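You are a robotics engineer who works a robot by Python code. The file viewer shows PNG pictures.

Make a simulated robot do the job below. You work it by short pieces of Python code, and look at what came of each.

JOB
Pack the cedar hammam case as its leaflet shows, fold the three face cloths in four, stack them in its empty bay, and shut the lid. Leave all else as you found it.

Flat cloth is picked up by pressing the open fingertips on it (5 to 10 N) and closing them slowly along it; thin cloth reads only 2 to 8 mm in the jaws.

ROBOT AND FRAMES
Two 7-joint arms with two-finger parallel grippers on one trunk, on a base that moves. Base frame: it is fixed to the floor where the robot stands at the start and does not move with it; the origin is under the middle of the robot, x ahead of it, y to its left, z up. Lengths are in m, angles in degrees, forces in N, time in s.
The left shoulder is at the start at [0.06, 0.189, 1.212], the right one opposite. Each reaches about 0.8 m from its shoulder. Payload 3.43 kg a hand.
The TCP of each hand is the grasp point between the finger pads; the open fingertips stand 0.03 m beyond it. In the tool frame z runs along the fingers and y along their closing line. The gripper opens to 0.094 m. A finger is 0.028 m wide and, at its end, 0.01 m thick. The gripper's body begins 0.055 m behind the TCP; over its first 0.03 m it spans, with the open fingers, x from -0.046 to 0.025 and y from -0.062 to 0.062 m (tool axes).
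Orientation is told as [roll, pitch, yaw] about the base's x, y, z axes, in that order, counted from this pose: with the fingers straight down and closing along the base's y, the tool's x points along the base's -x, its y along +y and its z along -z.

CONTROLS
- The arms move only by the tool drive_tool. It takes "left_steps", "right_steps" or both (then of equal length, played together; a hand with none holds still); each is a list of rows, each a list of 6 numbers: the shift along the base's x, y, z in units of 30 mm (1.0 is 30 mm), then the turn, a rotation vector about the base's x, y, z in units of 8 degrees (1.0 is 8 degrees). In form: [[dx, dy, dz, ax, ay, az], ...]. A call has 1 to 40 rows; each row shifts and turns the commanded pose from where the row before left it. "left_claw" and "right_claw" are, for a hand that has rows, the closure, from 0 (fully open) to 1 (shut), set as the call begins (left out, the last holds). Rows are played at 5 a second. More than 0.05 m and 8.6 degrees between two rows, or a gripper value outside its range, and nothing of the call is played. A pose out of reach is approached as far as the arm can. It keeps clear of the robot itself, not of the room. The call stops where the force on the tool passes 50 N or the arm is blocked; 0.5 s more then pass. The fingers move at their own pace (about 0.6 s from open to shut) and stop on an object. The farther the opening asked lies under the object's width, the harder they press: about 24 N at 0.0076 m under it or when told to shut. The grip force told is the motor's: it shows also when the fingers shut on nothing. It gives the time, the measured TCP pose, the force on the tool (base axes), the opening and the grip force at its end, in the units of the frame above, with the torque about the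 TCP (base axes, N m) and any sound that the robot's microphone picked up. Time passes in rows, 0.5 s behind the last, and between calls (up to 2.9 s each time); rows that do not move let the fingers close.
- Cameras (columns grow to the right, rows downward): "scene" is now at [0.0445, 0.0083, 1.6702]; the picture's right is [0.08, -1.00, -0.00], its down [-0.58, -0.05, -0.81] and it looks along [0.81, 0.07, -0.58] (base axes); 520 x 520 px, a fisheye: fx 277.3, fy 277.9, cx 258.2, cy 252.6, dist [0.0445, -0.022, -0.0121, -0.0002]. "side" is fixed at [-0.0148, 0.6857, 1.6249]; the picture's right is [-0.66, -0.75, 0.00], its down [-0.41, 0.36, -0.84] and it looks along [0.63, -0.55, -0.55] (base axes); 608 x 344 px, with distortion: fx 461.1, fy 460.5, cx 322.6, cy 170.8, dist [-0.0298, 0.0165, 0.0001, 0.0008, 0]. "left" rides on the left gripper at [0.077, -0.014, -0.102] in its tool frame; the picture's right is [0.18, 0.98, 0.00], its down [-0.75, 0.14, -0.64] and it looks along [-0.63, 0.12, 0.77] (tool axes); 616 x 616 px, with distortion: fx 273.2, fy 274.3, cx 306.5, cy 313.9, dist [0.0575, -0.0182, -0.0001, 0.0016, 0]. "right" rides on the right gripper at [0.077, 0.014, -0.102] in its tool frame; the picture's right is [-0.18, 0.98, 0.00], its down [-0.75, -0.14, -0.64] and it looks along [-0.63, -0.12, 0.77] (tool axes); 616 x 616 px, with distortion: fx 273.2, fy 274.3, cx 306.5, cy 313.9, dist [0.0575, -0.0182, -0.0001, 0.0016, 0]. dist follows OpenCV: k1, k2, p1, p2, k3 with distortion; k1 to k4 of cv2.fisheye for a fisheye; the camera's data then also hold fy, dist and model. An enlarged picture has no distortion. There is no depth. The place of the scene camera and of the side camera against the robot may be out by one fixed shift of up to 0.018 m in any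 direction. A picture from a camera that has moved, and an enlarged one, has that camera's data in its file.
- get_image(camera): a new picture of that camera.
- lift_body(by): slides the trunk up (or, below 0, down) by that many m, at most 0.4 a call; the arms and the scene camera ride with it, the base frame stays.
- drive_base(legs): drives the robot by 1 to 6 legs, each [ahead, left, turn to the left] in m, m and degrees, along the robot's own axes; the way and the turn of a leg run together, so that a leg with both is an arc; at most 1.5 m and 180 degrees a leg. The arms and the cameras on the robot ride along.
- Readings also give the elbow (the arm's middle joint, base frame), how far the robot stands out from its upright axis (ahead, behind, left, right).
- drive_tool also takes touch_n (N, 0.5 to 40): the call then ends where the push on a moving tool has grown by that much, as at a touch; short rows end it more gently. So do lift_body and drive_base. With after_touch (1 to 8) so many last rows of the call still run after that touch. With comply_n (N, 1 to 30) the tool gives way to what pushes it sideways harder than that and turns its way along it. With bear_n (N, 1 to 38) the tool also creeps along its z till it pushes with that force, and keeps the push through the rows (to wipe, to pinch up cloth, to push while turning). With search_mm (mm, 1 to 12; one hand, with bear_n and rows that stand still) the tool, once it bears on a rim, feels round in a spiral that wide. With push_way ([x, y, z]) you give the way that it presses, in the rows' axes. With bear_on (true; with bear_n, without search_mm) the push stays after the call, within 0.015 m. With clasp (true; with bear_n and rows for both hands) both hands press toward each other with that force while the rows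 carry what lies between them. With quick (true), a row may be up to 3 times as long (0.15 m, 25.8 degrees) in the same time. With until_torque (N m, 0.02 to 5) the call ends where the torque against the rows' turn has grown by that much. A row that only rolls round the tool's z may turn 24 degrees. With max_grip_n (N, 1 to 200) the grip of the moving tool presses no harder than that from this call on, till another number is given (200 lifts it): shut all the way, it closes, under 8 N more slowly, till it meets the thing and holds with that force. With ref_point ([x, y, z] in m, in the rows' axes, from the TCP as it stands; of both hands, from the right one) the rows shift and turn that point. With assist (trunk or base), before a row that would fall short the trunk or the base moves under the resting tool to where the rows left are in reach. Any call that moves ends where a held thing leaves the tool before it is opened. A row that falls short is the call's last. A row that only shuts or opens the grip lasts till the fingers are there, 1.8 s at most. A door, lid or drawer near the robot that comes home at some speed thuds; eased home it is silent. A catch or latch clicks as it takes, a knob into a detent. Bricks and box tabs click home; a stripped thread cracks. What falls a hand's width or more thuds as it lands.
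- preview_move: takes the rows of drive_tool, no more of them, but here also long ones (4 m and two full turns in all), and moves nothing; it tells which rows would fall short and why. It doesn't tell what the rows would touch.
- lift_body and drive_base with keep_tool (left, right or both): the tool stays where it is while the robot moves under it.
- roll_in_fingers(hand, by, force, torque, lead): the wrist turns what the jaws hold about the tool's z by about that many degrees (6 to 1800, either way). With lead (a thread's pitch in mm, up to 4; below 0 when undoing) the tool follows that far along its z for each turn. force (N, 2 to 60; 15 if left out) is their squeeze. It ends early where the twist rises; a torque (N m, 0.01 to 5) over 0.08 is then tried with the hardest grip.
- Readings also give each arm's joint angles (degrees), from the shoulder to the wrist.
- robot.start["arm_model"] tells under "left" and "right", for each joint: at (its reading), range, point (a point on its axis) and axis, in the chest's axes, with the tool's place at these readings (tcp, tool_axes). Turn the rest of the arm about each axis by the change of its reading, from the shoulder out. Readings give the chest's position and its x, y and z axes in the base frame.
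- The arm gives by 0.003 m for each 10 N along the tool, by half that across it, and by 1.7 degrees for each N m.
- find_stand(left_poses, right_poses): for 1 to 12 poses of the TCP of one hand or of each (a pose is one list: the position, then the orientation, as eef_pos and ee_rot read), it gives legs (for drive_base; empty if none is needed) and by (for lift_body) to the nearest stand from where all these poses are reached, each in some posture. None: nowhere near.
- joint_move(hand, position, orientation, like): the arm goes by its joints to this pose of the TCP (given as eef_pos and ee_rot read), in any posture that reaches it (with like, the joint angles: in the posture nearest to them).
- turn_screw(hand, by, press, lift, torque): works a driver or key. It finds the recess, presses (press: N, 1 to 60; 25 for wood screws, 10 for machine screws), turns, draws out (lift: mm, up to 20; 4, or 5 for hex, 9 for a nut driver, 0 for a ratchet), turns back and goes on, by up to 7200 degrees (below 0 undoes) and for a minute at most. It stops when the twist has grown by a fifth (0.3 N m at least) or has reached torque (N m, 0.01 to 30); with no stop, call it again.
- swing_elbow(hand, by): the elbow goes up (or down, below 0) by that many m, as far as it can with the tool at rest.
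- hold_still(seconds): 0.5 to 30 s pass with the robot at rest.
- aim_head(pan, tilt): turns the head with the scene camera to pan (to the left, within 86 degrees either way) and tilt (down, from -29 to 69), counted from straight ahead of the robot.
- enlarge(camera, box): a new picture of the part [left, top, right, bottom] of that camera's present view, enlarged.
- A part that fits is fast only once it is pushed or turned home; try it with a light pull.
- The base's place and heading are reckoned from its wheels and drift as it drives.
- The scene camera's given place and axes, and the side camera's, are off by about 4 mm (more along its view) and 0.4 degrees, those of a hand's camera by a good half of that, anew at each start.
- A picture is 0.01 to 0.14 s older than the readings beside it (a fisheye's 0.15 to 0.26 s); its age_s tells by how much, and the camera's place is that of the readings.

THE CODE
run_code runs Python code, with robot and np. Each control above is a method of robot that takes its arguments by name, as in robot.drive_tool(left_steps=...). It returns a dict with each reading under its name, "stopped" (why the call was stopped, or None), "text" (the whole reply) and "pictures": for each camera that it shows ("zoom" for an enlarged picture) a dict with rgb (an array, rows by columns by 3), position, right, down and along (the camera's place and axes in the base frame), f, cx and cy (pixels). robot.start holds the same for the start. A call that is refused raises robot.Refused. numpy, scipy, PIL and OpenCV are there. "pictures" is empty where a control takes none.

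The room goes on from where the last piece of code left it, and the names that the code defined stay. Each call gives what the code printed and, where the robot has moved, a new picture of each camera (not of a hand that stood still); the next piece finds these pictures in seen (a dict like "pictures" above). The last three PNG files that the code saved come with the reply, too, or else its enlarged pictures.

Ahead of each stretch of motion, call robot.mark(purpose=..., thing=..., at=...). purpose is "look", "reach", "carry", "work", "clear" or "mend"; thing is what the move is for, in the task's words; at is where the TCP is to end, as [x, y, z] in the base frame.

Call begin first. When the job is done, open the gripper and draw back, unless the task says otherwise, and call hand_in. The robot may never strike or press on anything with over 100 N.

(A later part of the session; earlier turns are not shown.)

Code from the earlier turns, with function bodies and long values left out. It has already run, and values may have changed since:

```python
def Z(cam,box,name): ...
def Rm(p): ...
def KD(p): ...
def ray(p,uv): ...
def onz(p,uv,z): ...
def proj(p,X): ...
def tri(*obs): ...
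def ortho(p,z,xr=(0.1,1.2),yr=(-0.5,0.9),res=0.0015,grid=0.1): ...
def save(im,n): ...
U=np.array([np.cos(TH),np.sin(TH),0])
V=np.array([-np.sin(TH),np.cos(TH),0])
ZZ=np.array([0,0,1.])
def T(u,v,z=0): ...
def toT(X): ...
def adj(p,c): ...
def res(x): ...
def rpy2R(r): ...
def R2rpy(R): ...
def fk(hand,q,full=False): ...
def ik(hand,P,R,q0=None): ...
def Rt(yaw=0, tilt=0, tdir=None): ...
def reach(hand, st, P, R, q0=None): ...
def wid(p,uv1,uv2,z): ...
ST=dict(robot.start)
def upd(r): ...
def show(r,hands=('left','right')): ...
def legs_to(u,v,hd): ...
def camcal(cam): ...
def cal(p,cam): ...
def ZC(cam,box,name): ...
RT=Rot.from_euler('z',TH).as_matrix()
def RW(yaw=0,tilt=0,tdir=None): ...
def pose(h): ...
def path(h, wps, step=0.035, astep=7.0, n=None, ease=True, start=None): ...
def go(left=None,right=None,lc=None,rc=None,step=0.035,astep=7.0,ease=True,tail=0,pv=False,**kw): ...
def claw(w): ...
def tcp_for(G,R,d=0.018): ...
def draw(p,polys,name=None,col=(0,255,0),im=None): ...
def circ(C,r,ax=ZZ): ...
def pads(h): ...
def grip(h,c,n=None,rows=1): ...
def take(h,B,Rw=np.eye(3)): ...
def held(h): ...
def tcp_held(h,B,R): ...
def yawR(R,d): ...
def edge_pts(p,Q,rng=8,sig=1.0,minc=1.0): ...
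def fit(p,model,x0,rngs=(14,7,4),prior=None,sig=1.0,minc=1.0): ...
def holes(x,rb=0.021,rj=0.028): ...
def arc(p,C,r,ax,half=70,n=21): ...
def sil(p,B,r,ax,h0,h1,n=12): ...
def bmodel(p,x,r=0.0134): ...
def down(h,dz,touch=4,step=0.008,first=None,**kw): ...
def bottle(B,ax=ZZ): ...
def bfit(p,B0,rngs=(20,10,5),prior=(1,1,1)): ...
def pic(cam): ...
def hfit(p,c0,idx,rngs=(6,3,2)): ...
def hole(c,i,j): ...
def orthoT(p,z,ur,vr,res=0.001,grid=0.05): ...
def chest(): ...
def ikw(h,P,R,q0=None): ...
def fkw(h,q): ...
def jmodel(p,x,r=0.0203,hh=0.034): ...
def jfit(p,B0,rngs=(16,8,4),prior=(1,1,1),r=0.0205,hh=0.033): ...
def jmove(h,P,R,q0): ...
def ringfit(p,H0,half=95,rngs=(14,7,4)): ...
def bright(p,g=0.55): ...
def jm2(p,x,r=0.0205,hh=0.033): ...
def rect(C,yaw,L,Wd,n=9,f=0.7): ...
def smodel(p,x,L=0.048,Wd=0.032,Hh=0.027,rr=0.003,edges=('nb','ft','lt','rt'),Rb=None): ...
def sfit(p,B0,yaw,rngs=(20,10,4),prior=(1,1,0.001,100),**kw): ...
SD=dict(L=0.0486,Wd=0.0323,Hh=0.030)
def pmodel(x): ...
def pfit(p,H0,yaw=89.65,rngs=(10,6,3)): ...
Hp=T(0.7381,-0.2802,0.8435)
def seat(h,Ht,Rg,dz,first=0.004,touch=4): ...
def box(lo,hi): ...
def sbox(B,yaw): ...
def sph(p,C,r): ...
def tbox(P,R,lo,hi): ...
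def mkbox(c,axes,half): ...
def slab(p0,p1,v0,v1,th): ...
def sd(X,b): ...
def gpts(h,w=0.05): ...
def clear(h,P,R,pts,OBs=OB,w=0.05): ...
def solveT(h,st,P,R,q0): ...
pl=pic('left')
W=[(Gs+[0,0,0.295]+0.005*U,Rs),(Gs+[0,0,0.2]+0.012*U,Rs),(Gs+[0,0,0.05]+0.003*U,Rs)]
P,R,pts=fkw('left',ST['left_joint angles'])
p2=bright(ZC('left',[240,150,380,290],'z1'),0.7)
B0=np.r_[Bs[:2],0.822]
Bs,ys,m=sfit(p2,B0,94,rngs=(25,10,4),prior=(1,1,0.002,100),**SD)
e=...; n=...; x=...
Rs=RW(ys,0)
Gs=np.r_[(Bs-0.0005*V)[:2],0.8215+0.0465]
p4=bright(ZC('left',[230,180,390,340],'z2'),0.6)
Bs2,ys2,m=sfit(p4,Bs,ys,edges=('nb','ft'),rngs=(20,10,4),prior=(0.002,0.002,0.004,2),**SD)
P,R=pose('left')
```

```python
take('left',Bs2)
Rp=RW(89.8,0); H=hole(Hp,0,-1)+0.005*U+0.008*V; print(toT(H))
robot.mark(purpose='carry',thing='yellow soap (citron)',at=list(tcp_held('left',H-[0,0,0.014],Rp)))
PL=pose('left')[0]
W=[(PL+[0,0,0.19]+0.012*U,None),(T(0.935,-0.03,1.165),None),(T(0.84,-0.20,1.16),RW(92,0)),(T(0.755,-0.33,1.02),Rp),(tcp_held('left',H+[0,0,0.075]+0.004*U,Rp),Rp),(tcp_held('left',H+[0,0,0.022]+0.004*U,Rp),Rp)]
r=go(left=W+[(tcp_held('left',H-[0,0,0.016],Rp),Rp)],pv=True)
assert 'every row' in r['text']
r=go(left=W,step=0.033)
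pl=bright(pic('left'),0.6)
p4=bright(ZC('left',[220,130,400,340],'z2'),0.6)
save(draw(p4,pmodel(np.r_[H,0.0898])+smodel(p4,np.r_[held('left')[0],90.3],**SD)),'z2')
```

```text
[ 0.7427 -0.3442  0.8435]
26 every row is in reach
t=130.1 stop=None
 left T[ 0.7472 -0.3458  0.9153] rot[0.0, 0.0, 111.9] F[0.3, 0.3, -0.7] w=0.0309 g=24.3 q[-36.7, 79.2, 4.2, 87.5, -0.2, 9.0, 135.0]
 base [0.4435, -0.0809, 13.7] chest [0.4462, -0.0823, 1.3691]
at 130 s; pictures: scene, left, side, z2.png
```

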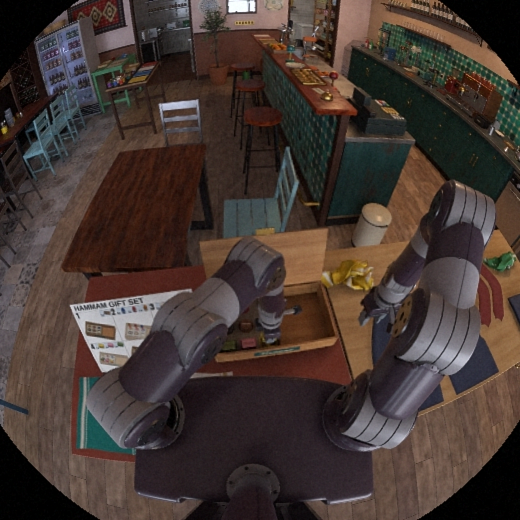

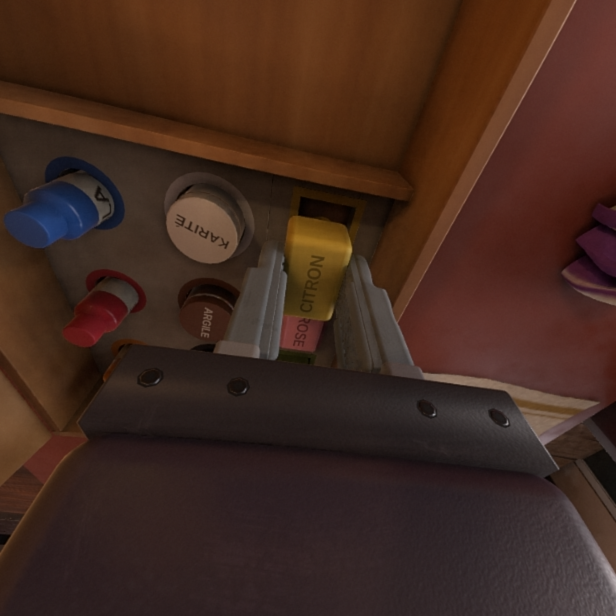

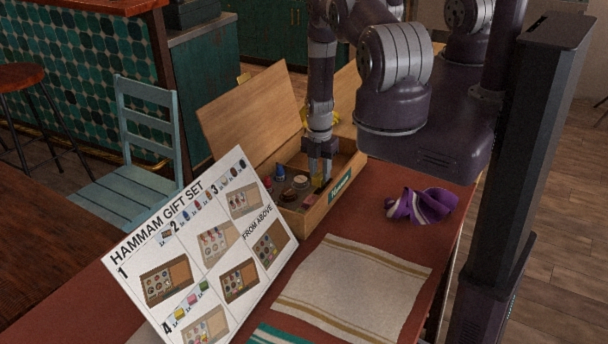

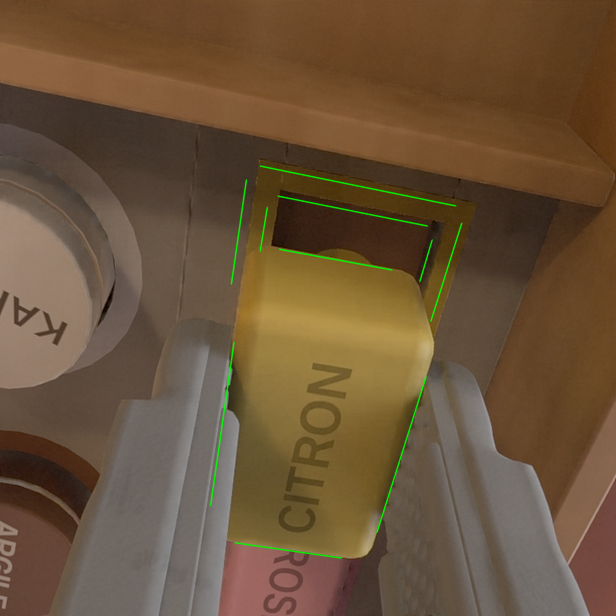

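```python
Hy,yp,m=pfit(p4,H-0.002*U-0.0015*V,rngs=(6,4,3)); save(draw(p4,m),'z2')
c0=hole(Hy,-2,1)
def vis(x):
    c=x[:3]; a=x[3]; u=np.cos(a)*U+np.sin(a)*V; v=-np.sin(a)*U+np.cos(a)*V
    def part(C,r,a0,a1): t=np.radians(np.linspace(a0,a1,21))[:,None]; return C+r*(np.cos(t)*u+np.sin(t)*v)
    return [part(c-0.072*v,0.0206,150,290),part(c,0.0206,150,300),part(c-0.072*u-0.072*v,0.0276,150,330),part(c-0.072*u,0.0276,260,360)]
x,e,n=fit(pl,vis,np.r_[c0,-0.006],rngs=(4,3,2),sig=0.7); print(toT(hole(x[:3],2,-1)),x[3],e,n); save(draw(pl,vis(x)),'z1')
print(toT(held('left')[0]))
```

```text
pocket [ 0.7406 -0.3451  0.8424] 89.80109298189576 0.41337796347028855 42
[ 0.7401 -0.3446  0.8416] -0.0023172783584228486 0.023782077173420117 84
[ 0.7465 -0.3443  0.866 ]
at 130 s; pictures: z2.png, z1.png
```

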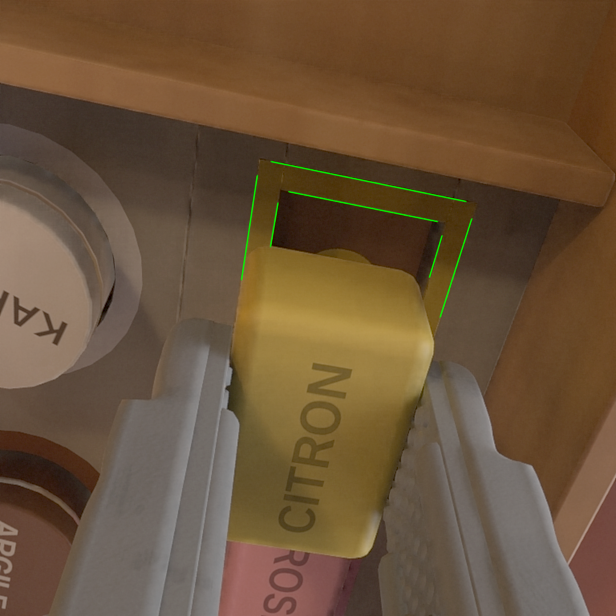

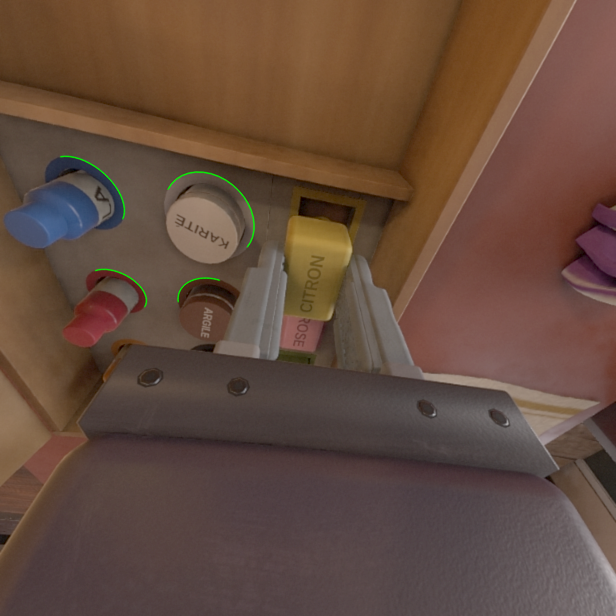

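```python
Hy=T(0.7403,-0.3448,0.8418)
r=seat('left',Hy,RW(89.5,0),0.034,first=0.008)
p4=bright(ZC('left',[220,130,400,340],'z2'),0.6)
```

```text
t=132.7 stop=stopped in row 6 (left hand): the force on the tool changed by as much as was asked; the commanded pose now lies on the row's line, as far along as the tool got
 left T[ 0.7409 -0.3463  0.8751] rot[0.0, 0.0, 111.9] F[0.6, -0.1, -0.5] w=0.0309 g=24.1 q[-37.4, 86.1, 4.5, 81.1, -0.1, 8.2, 135.6]
 base [0.4435, -0.0809, 13.7] chest [0.4464, -0.0823, 1.3691]
bottom over rim [-0.0002 -0.     -0.016 ]
at 133 s; pictures: scene, left, side, z2.png
```

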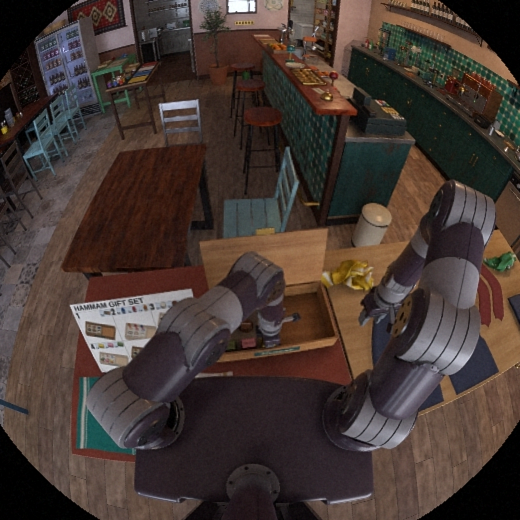

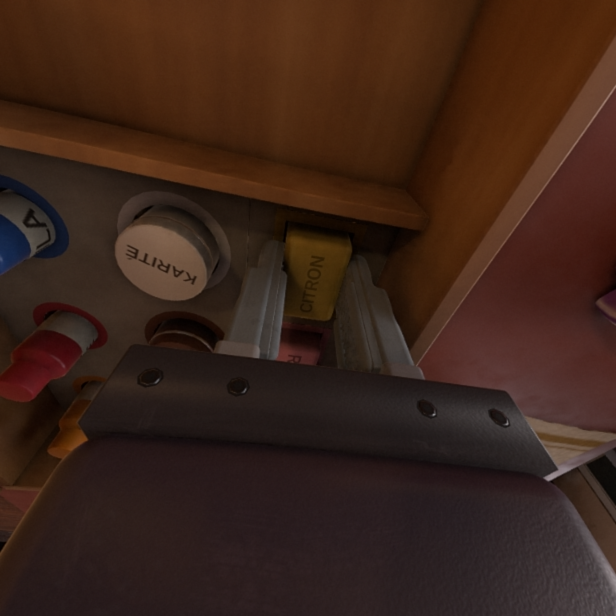

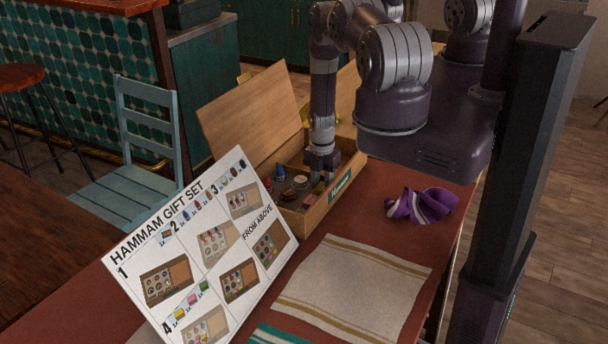

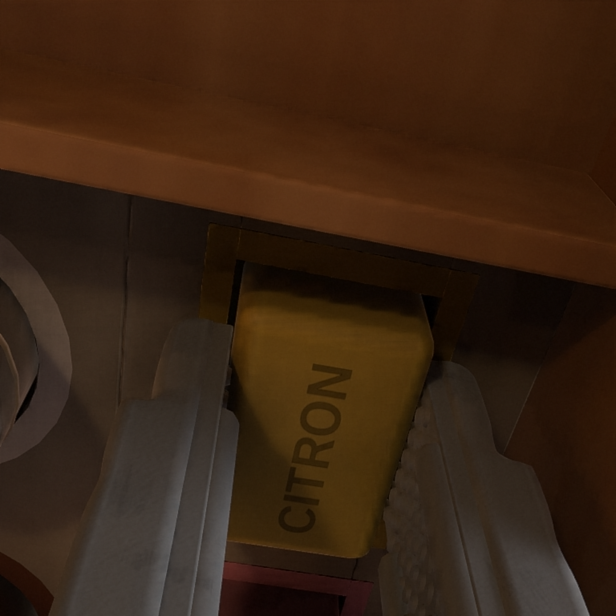

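```python
robot.mark(purpose='clear',thing='yellow soap (citron)',at=list(T(0.74,-0.33,1.09)))
r=grip('left',claw(0.038))
PL=pose('left')[0]
r=go(left=[(PL+[0,0,0.09]+0.002*U,None),(T(0.745,-0.32,1.10),None)])
pk_all=ZC('left',[0,0,616,360],'z1')
robot.mark(purpose='reach',thing='cream face cloth',at=list(T(0.63,0.055,0.85)))
L=legs_to(0.09,-0.06,22.2); print(L)
r=upd(robot.drive_base(legs=[[float(x) for x in l] for l in L])); show(r)
r=upd(robot.lift_body(by=-0.10)); show(r)
print(toT(np.r_[ST['robot x, y, heading'][:2],0]))
```

```text
t=133.3 stop=None
 left T[ 0.7415 -0.3461  0.8754] rot[0.0, -0.1, 111.9] F[0.5, 0.0, -0.2] w=0.0381 g=0.1 q[-37.3, 86.2, 4.4, 80.9, -0.2, 8.5, 135.7]
 base [0.4435, -0.0809, 13.7] chest [0.4462, -0.0823, 1.3691]
  ! left_mean force: [0.46, 0.02, -0.27]
  ! right_mean force: [-0.52, -0.05, -0.19]
t=135.3 stop=None
 left T[ 0.7443 -0.3202  1.1001] rot[-0.1, 0.0, 111.9] F[-0.4, 0.1, 0.2] w=0.0381 g=0.1 q[-34.3, 45.9, 5.1, 111.3, -0.2, 17.6, 132.7]
 base [0.4435, -0.0809, 13.7] chest [0.4457, -0.0819, 1.3691]
[[0, 0, 8.5], [np.float64(-0.2900562847096187), np.float64(0.18247531926511873), 0]]
t=138.3 stop=None
 left T[ 0.4624 -0.0831  1.0993] rot[0.0, -0.1, 120.7] F[0.6, -0.5, 0.4] w=0.0381 g=0.0 q[-34.3, 46.0, 5.0, 111.1, -0.4, 17.7, 132.9]
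 right T[ 0.4303 -0.3948  1.0992] rot[0.1, 0.1, 30.5] F[-0.1, -0.3, -0.2] w=0.0381 g=0.0 q[27.7, 30.7, 25.0, 114.3, 0.1, 9.9, -35.9]
 base [0.1015, -0.0195, 22.2] chest [0.1095, -0.0228, 1.3692]
t=140.1 stop=None
 left T[ 0.4596 -0.0811  1.0006] rot[-0.2, 0.0, 120.6] F[0.6, -0.2, 0.2] w=0.0381 g=0.0 q[-34.3, 45.7, 5.3, 111.1, -0.4, 17.7, 132.9]
 right T[ 0.4271 -0.3928  1.0005] rot[0.0, 0.0, 30.5] F[-0.3, 0.2, -0.3] w=0.0381 g=0.1 q[27.7, 30.7, 24.8, 114.6, 0.0, 9.8, -35.8]
 base [0.1013, -0.0194, 22.2] chest [0.1057, -0.0223, 1.269]
[ 0.0865 -0.0562  0.    ]
at 140 s; pictures: scene, right, left, side, z1.png
```

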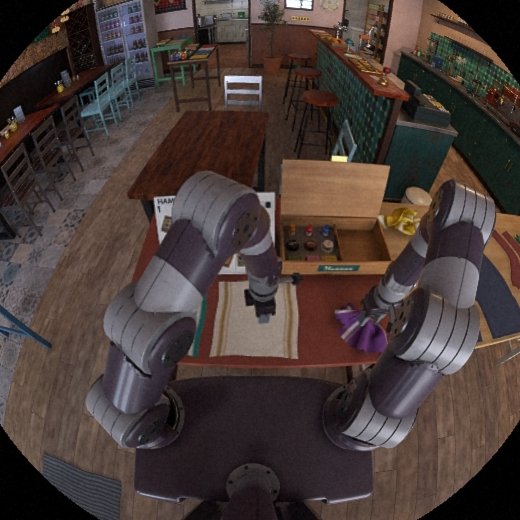

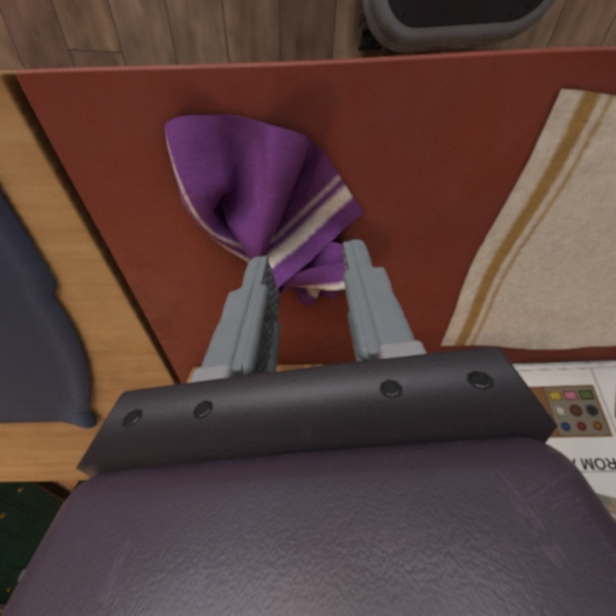

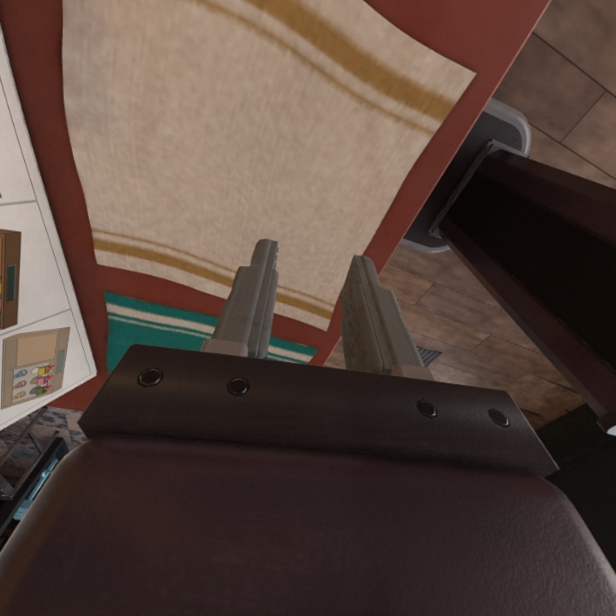

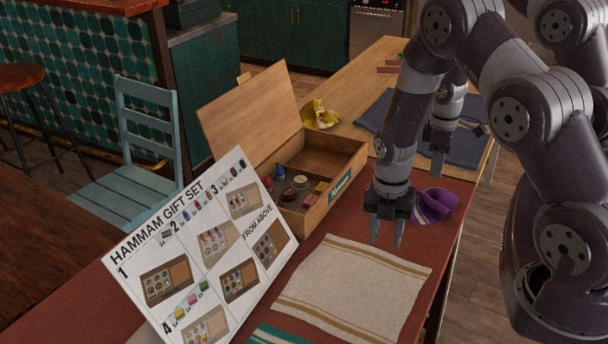

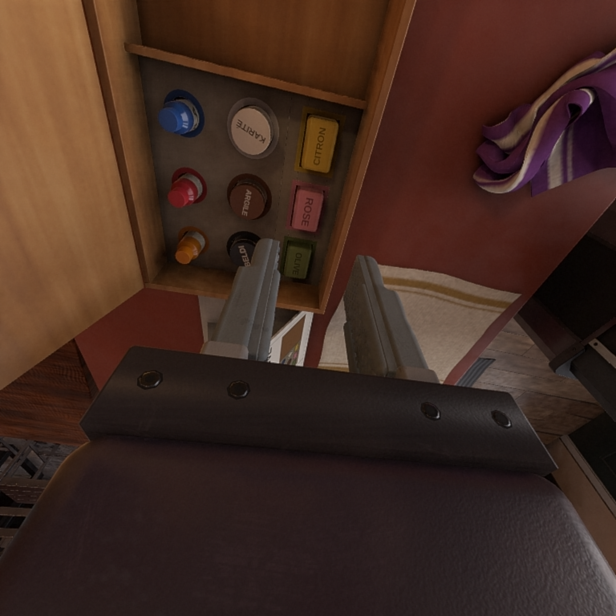

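```python
ZC_=0.8225
pl=cal(seen['left'],'left'); pr=cal(seen['right'],'right')
print('L: NR,NL,FL',toT(onz(pl,[(476,73),(326,331),(97,265)],ZC_)))
print('R: NR,FR',toT(onz(pr,[(561,89),(442,346)],ZC_)))
ps=ZC('scene',[170,230,330,390],'z3')
A=[orthoT(p,ZC_,(0.33,0.73),(-0.26,0.16),0.0008,0.05) for p in (pl,ps)]
save(np.hstack(A),'z1')
save(orthoT(pr,ZC_,(0.33,0.73),(-0.62,0.0),0.0008,0.05),'z2')
```

```text
L: NR,NL,FL [[ 0.3708 -0.1975  0.8225]
 [ 0.3765  0.0844  0.8225]
 [ 0.6612  0.0774  0.8225]]
R: NR,FR [[ 0.3644 -0.1942  0.8225]
 [ 0.6519 -0.2023  0.8225]]
at 140 s; pictures: z3.png, z1.png, z2.png
```

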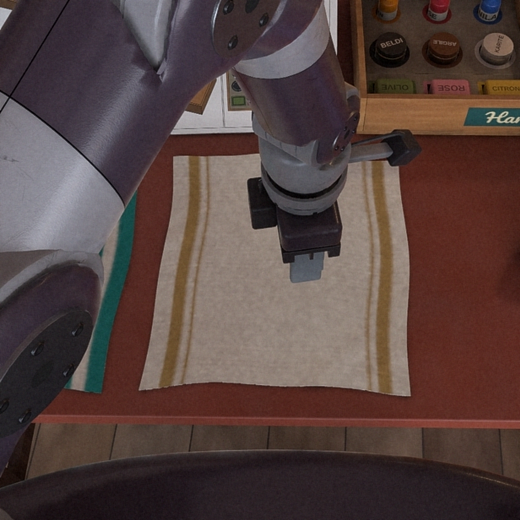

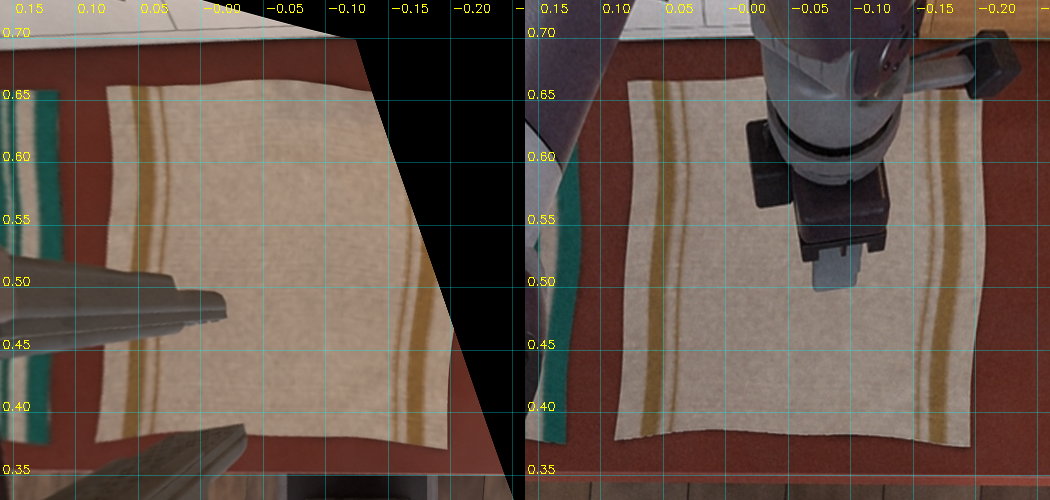

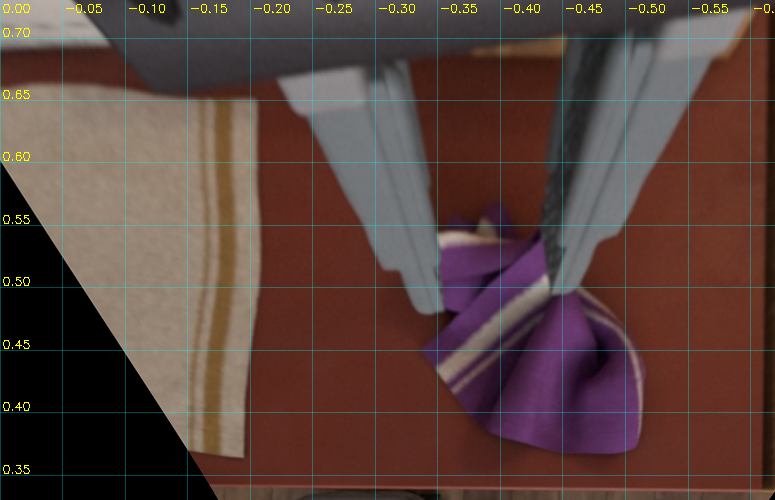

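```python
R90=RW(90,0)
gl=T(0.638,0.054,0.885); gr=T(0.631,-0.181,0.885)
WL=[(T(0.58,0.02,0.95),RW(92,0)),(gl,R90)]; WR=[(T(0.55,-0.25,0.96),RW(65,0)),(gr,R90)]
r=go(left=WL,right=WR,pv=True)
assert 'every row' in r['text']
r=go(left=WL,right=WR,lc=claw(0.032),rc=claw(0.032))
pl=pic('left'); pr=pic('right')
save(np.hstack([orthoT(pl,ZC_,(0.56,0.72),(-0.02,0.14),0.0003,0.02),orthoT(pr,ZC_,(0.56,0.72),(-0.26,-0.10),0.0003,0.02)]),'z1')
```

```text
13 every row is in reach
t=143.8 stop=None
 left T[0.6391 0.0538 0.8843] rot[0.0, 0.0, 112.2] F[0.3, -0.2, 0.0] w=0.0320 g=0.0 q[-9.1, 79.1, -1.2, 69.1, 0.0, 32.9, 98.8]
 right T[ 0.6317 -0.1806  0.8849] rot[0.1, 0.0, 112.0] F[-0.5, 0.2, -0.2] w=0.0320 g=0.0 q[-7.7, 72.0, 11.0, 65.2, -0.1, 31.7, -81.8]
 base [0.1013, -0.0194, 22.2] chest [0.1072, -0.0202, 1.2694]
at 144 s; pictures: scene, right, left, side, z1.png
```

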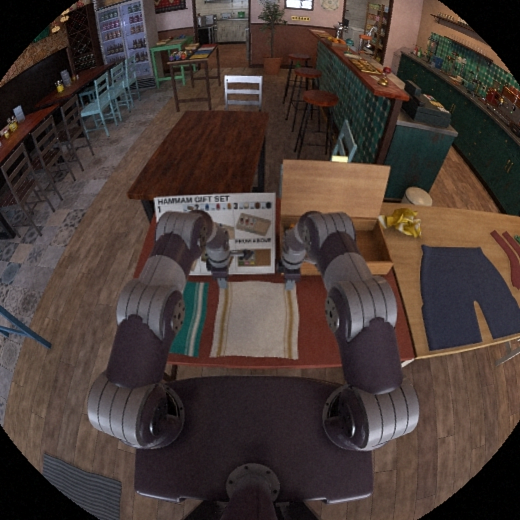

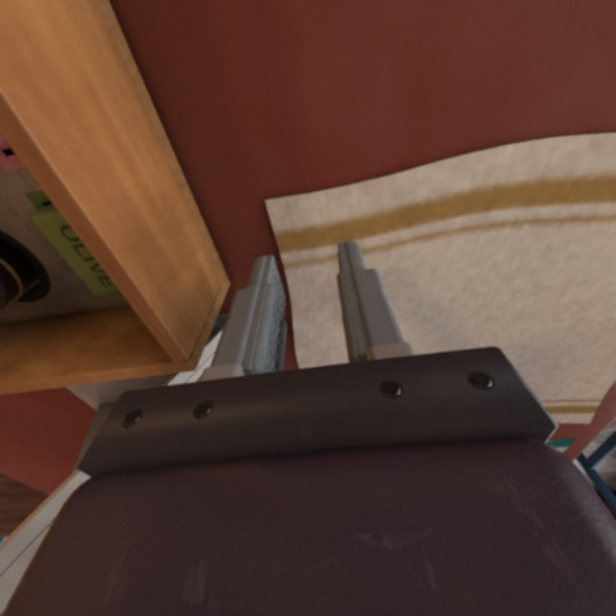

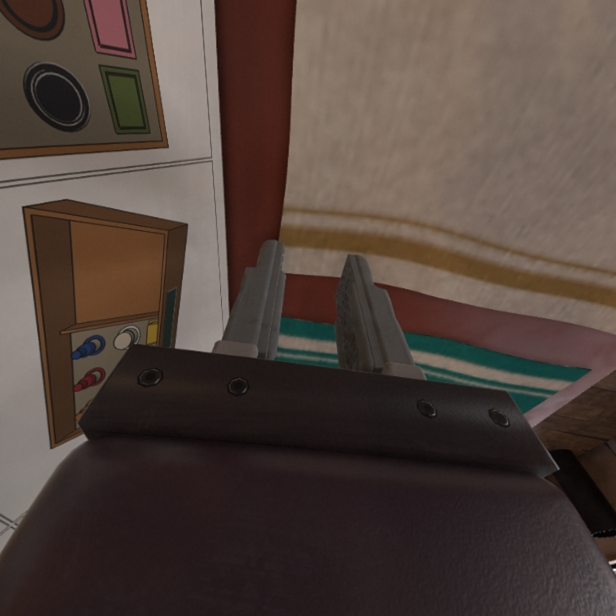

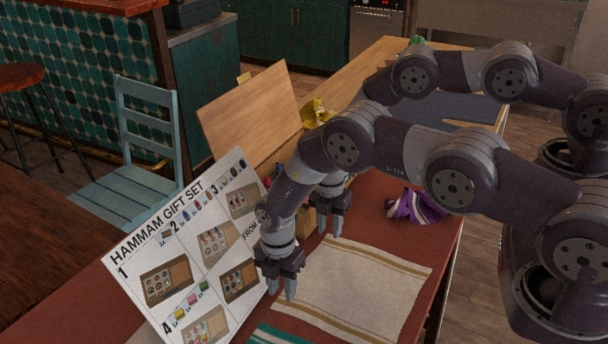

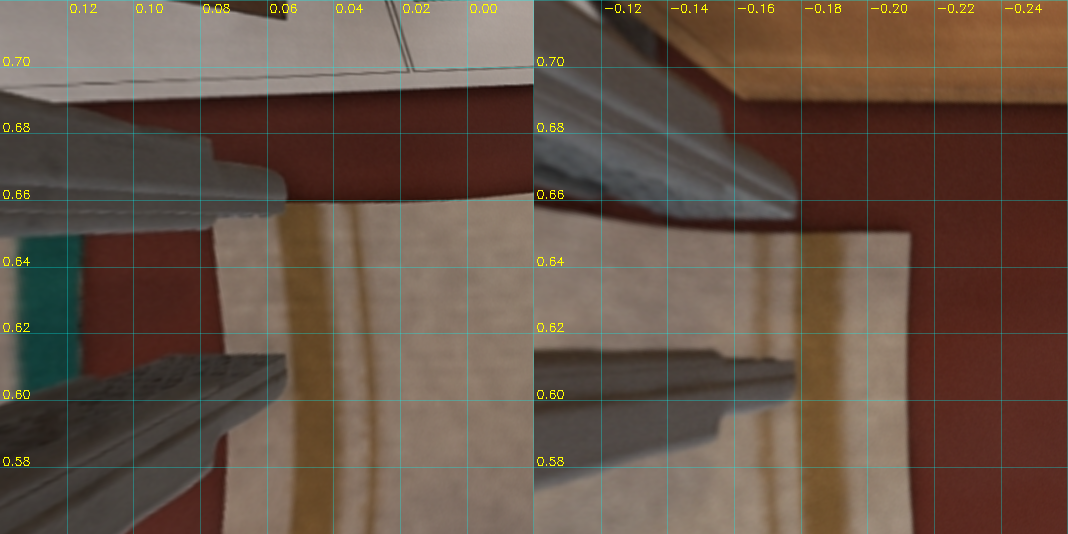

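```python
gl=T(0.637,0.054,0.857); gr=T(0.628,-0.1905,0.857)
r=go(left=[(gl,R90)],right=[(gr,R90)],step=0.015)
Z6=[0]*6
r=upd(robot.drive_tool(left_steps=[Z6]*5,right_steps=[Z6]*5,bear_n=7)); show(r); print(r['text'][:600])
```

```text
t=144.8 stop=None
 left T[0.6362 0.0536 0.8566] rot[0.1, 0.0, 112.2] F[0.5, -0.1, 0.0] w=0.0320 g=0.0 q[-9.2, 83.3, -0.9, 65.5, 0.0, 32.0, 98.8]
 right T[ 0.6286 -0.1903  0.8564] rot[0.2, 0.0, 112.5] F[-0.2, -0.1, -0.1] w=0.0320 g=0.1 q[-6.6, 76.4, 11.1, 62.1, 0.0, 30.4, -83.5]
 base [0.1013, -0.0194, 22.2] chest [0.1073, -0.0202, 1.2694]
t=146.0 stop=None
 left T[0.6368 0.0534 0.8531] rot[-0.1, 0.0, 112.2] F[-1.7, -0.7, 9.7] w=0.0320 g=0.0 q[-9.1, 84.6, -1.1, 64.1, -0.1, 32.3, 98.9]
 right T[ 0.6284 -0.1905  0.8525] rot[0.1, 0.0, 112.5] F[-0.3, -0.6, 6.7] w=0.0320 g=0.3 q[-6.6, 77.7, 10.7, 60.9, -0.1, 30.8, -83.4]
 base [0.1012, -0.0195, 22.2] chest [0.1047, -0.0213, 1.2694]
  ! left_mean force: [-0.32, -0.29, 4.36]
  ! right_mean force: [-0.35, -0.18, 3.74]
clock: 146.0
left_eef_pos: [0.5694, 0.29, 0.8531]
left_ee_rot: [-0.1, 0.0, 112.2]
left_force: [-1.7, -0.7, 9.7]
left_mean force: [-0.32, -0.29, 4.36]
left_torque: [0.04, 0.06, 0.01]
left_grip_width: 0.032
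left_gripper_force: 0.0
left_joint angles: [-9.1, 84.6, -1.1, 64.1, -0.1, 32.3, 98.9]
left_elbow: [0.3981, 0.2489, 1.2689]
right_eef_pos: [0.6538, 0.0611, 0.8525]
right_ee_rot: [0.1, 0.0, 112.5]
right_force: [-0.3, -0.6, 6.7]
right_mean force: [-0.35, -0.18, 3.74]
right_torque: [-0.03, -0.02, 0.0]
right_grip_width: 0.032
right_gripper_force: 0.3
right_joint angles: [-6.6, 77.7, 10.7, 60.9, -0
at 146 s; pictures: scene, right, left, side
```

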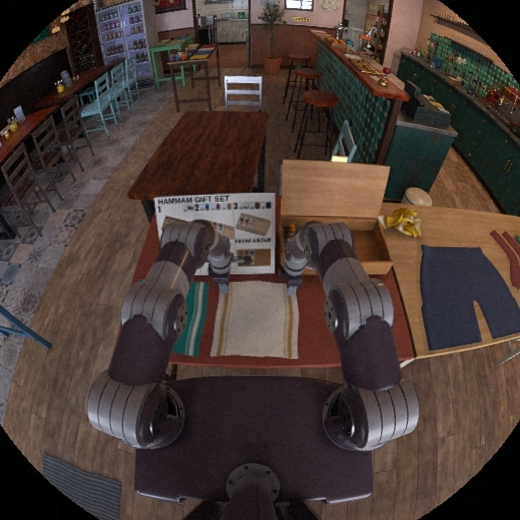

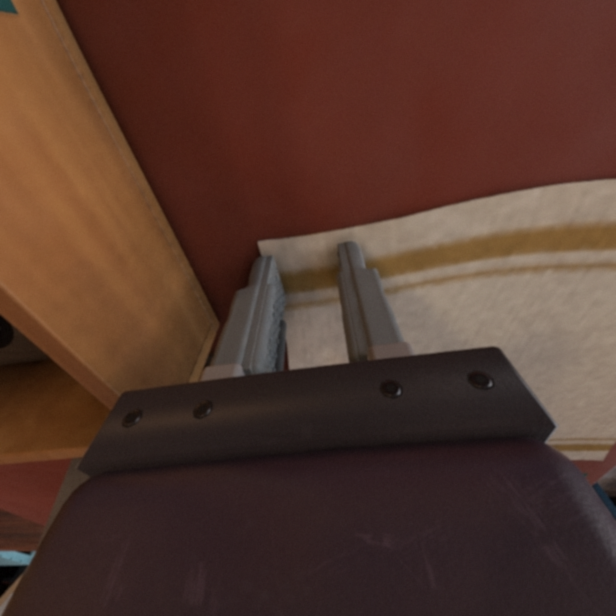

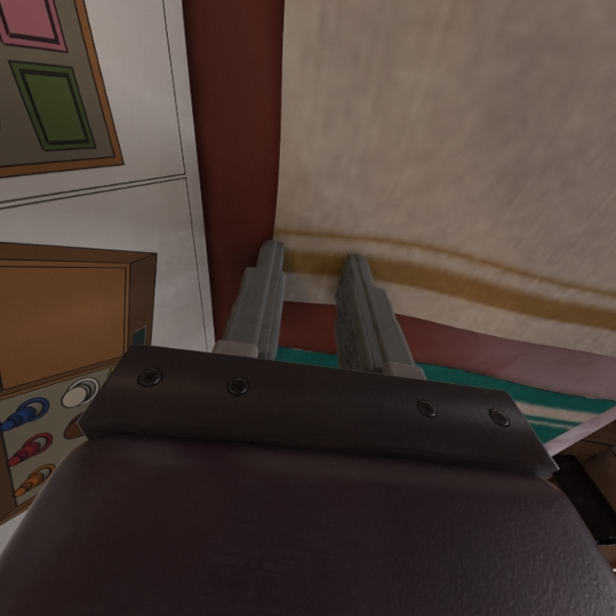

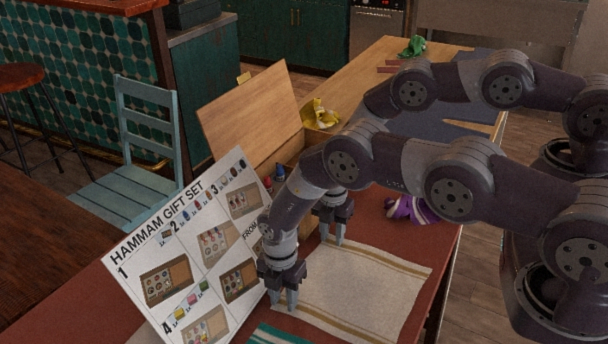

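```python
robot.mark(purpose='work',thing='cream face cloth',at=list(T(0.40,0.06,0.865)))
r=upd(robot.drive_tool(left_steps=[Z6]*8,right_steps=[Z6]*8,bear_n=7,left_claw=1.0,right_claw=1.0,max_grip_n=7.5)); show(r)
a=ZC('left',[230,180,390,340],'z1'); b=ZC('right',[226,180,386,340],'z2')
```

```text
t=149.8 stop=None
 left T[0.6378 0.053  0.8529] rot[0.0, 0.2, 112.3] F[0.6, -2.9, 7.5] w=0.0116 g=5.4 q[-9.1, 84.5, -1.1, 63.9, 0.3, 32.5, 98.6]
 right T[ 0.6288 -0.1899  0.8528] rot[-0.3, -0.2, 112.5] F[-1.2, 3.1, 6.1] w=0.0095 g=10.1 q[-6.6, 77.1, 11.2, 61.5, 0.3, 29.8, -83.7]
 base [0.1013, -0.0194, 22.2] chest [0.1055, -0.0207, 1.2693]
  ! left_mean force: [0.74, -2.66, 7.18]
  ! right_mean force: [-1.09, 2.73, 6.84]
at 150 s; pictures: scene, right, left, side, z1.png, z2.png
```

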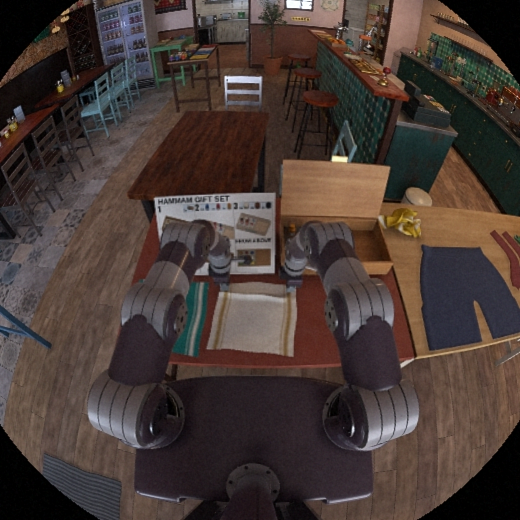

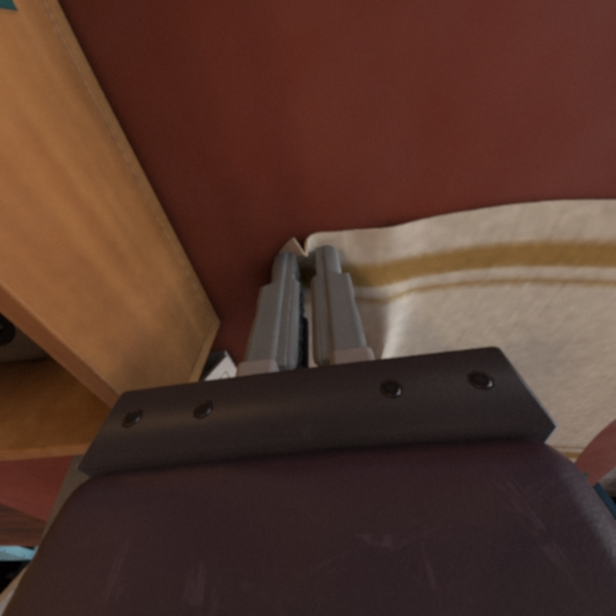

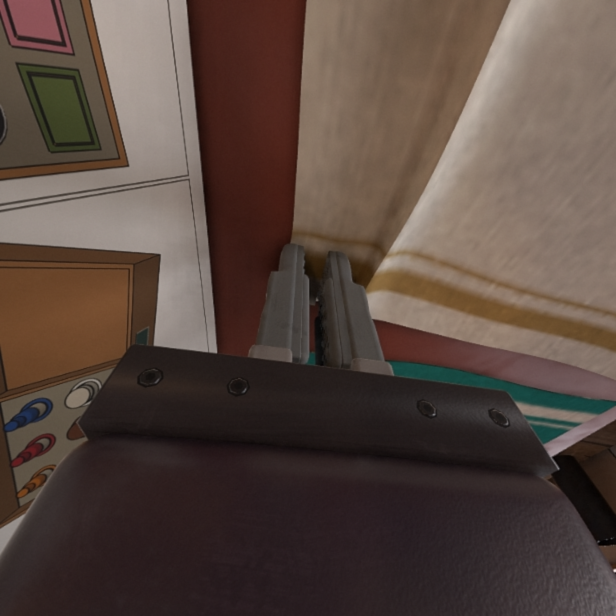

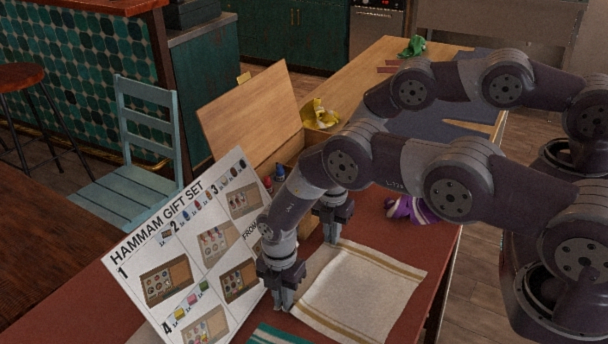

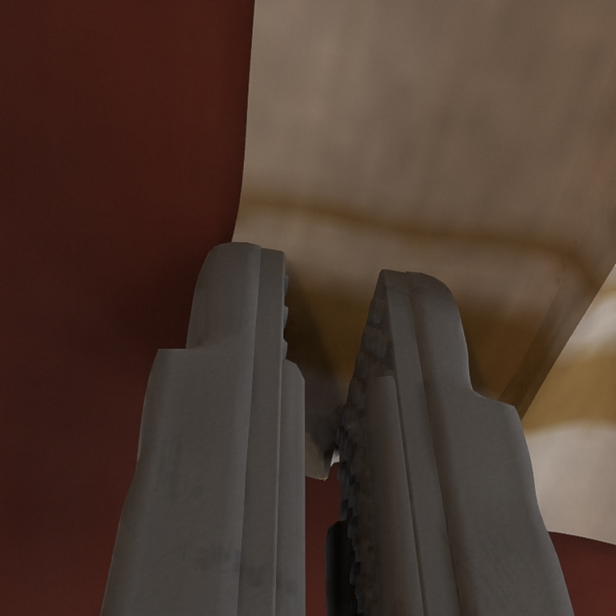

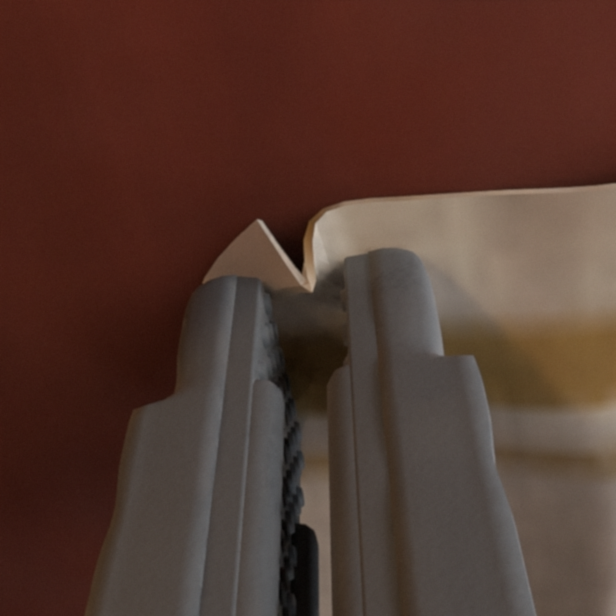

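```python
a=ZC('side',[260,220,440,344],'z1'); ps=ZC('scene',[190,250,320,380],'z2')
save(orthoT(ps,ZC_,(0.33,0.73),(-0.26,0.16),0.0008,0.05),'z3')
```

```text
at 150 s; pictures: z1.png, z2.png, z3.png
```

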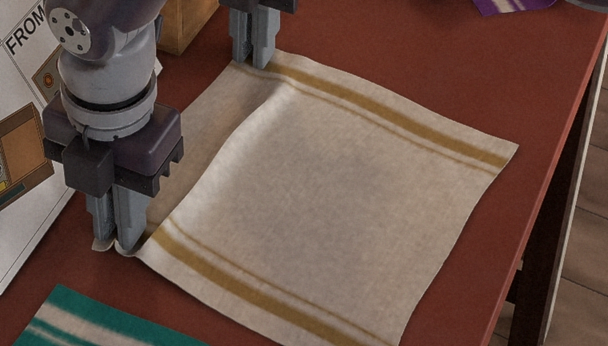

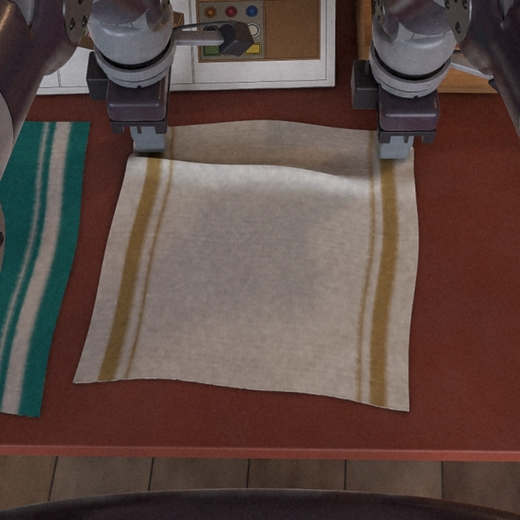

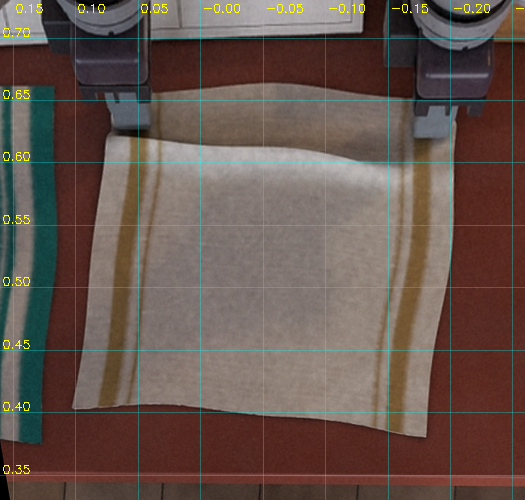

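```python
r=upd(robot.drive_tool(left_steps=[Z6]*4,right_steps=[Z6]*4,bear_n=5,left_claw=1.0,right_claw=1.0,max_grip_n=200)); show(r)
a=ZC('left',[230,180,390,340],'z1'); b=ZC('right',[226,180,386,340],'z2')
```

```text
t=150.9 stop=None
 left T[0.6369 0.0536 0.8541] rot[-0.2, 0.3, 112.3] F[1.5, -1.4, 5.9] w=0.0071 g=14.6 q[-9.1, 83.9, -0.8, 64.7, 0.5, 31.8, 98.5]
 right T[ 0.6286 -0.1898  0.853 ] rot[-0.4, -0.3, 112.5] F[-1.6, 2.5, 6.2] w=0.0071 g=19.3 q[-6.5, 76.8, 11.4, 61.8, 0.6, 29.4, -84.0]
 base [0.1013, -0.0194, 22.2] chest [0.1058, -0.0204, 1.2693]
  ! left_mean force: [1.23, -1.98, 6.11]
  ! right_mean force: [-1.38, 2.78, 5.61]
at 151 s; pictures: scene, left, side, z1.png, z2.png
```

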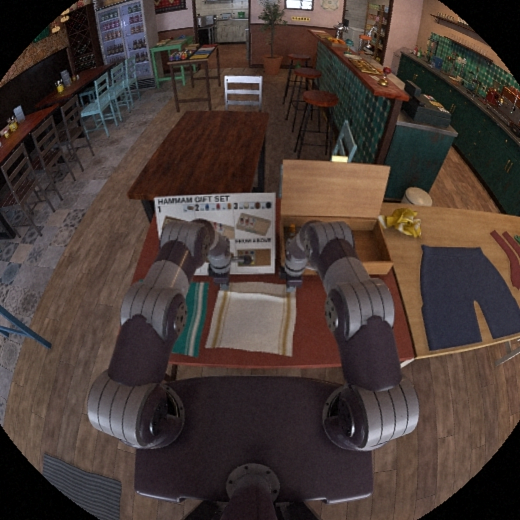

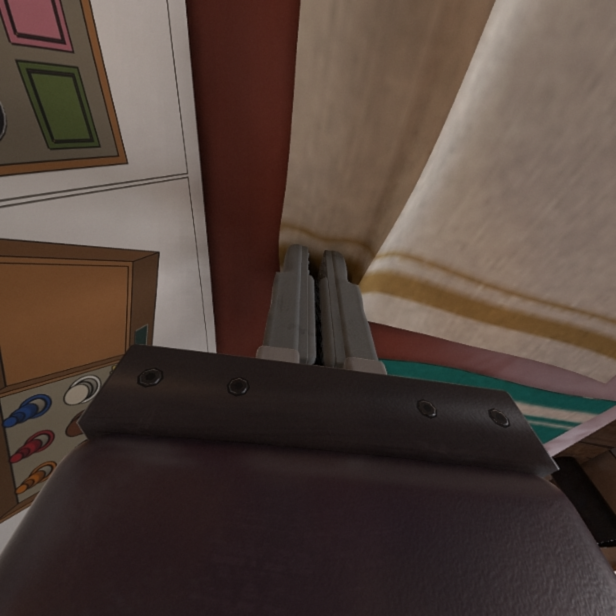

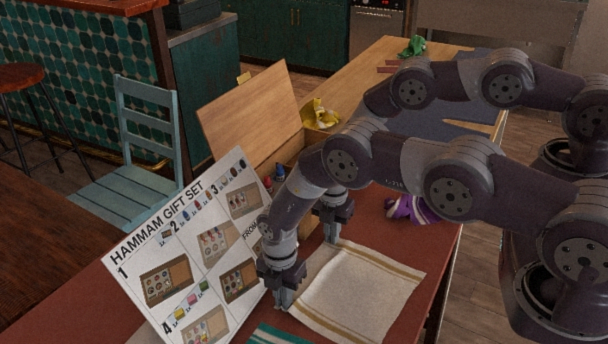

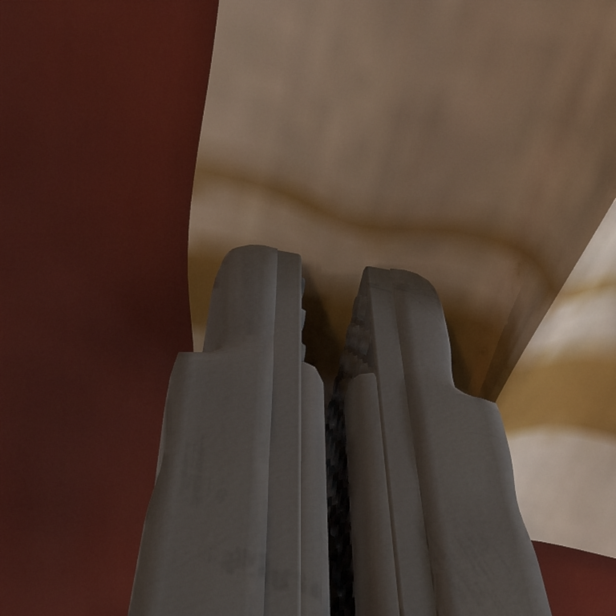

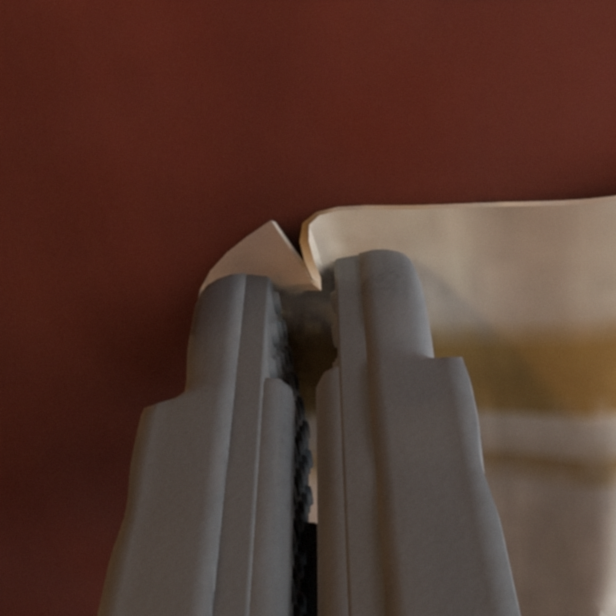

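```python
WL=[(T(0.625,0.054,0.885),R90),(T(0.585,0.056,0.935),R90)]; WR=[(T(0.617,-0.187,0.885),R90),(T(0.573,-0.183,0.935),R90)]
r=go(left=WL,right=WR,step=0.018)
a=ZC('side',[260,200,440,344],'z1')
```

```text
t=152.8 stop=None
 left T[0.5843 0.0558 0.9327] rot[0.0, -0.1, 112.3] F[0.2, -0.2, 0.1] w=0.0027 g=4.2 q[-10.0, 62.1, 5.4, 88.8, -0.4, 23.6, 100.2]
 right T[ 0.5725 -0.184   0.9324] rot[0.5, 0.1, 112.0] F[-0.7, 0.0, -0.5] w=0.0020 g=6.7 q[-8.4, 54.4, 18.6, 84.2, -0.1, 23.1, -81.1]
 base [0.1013, -0.0194, 22.2] chest [0.1064, -0.0205, 1.2692]
at 153 s; pictures: scene, right, left, side, z1.png
```

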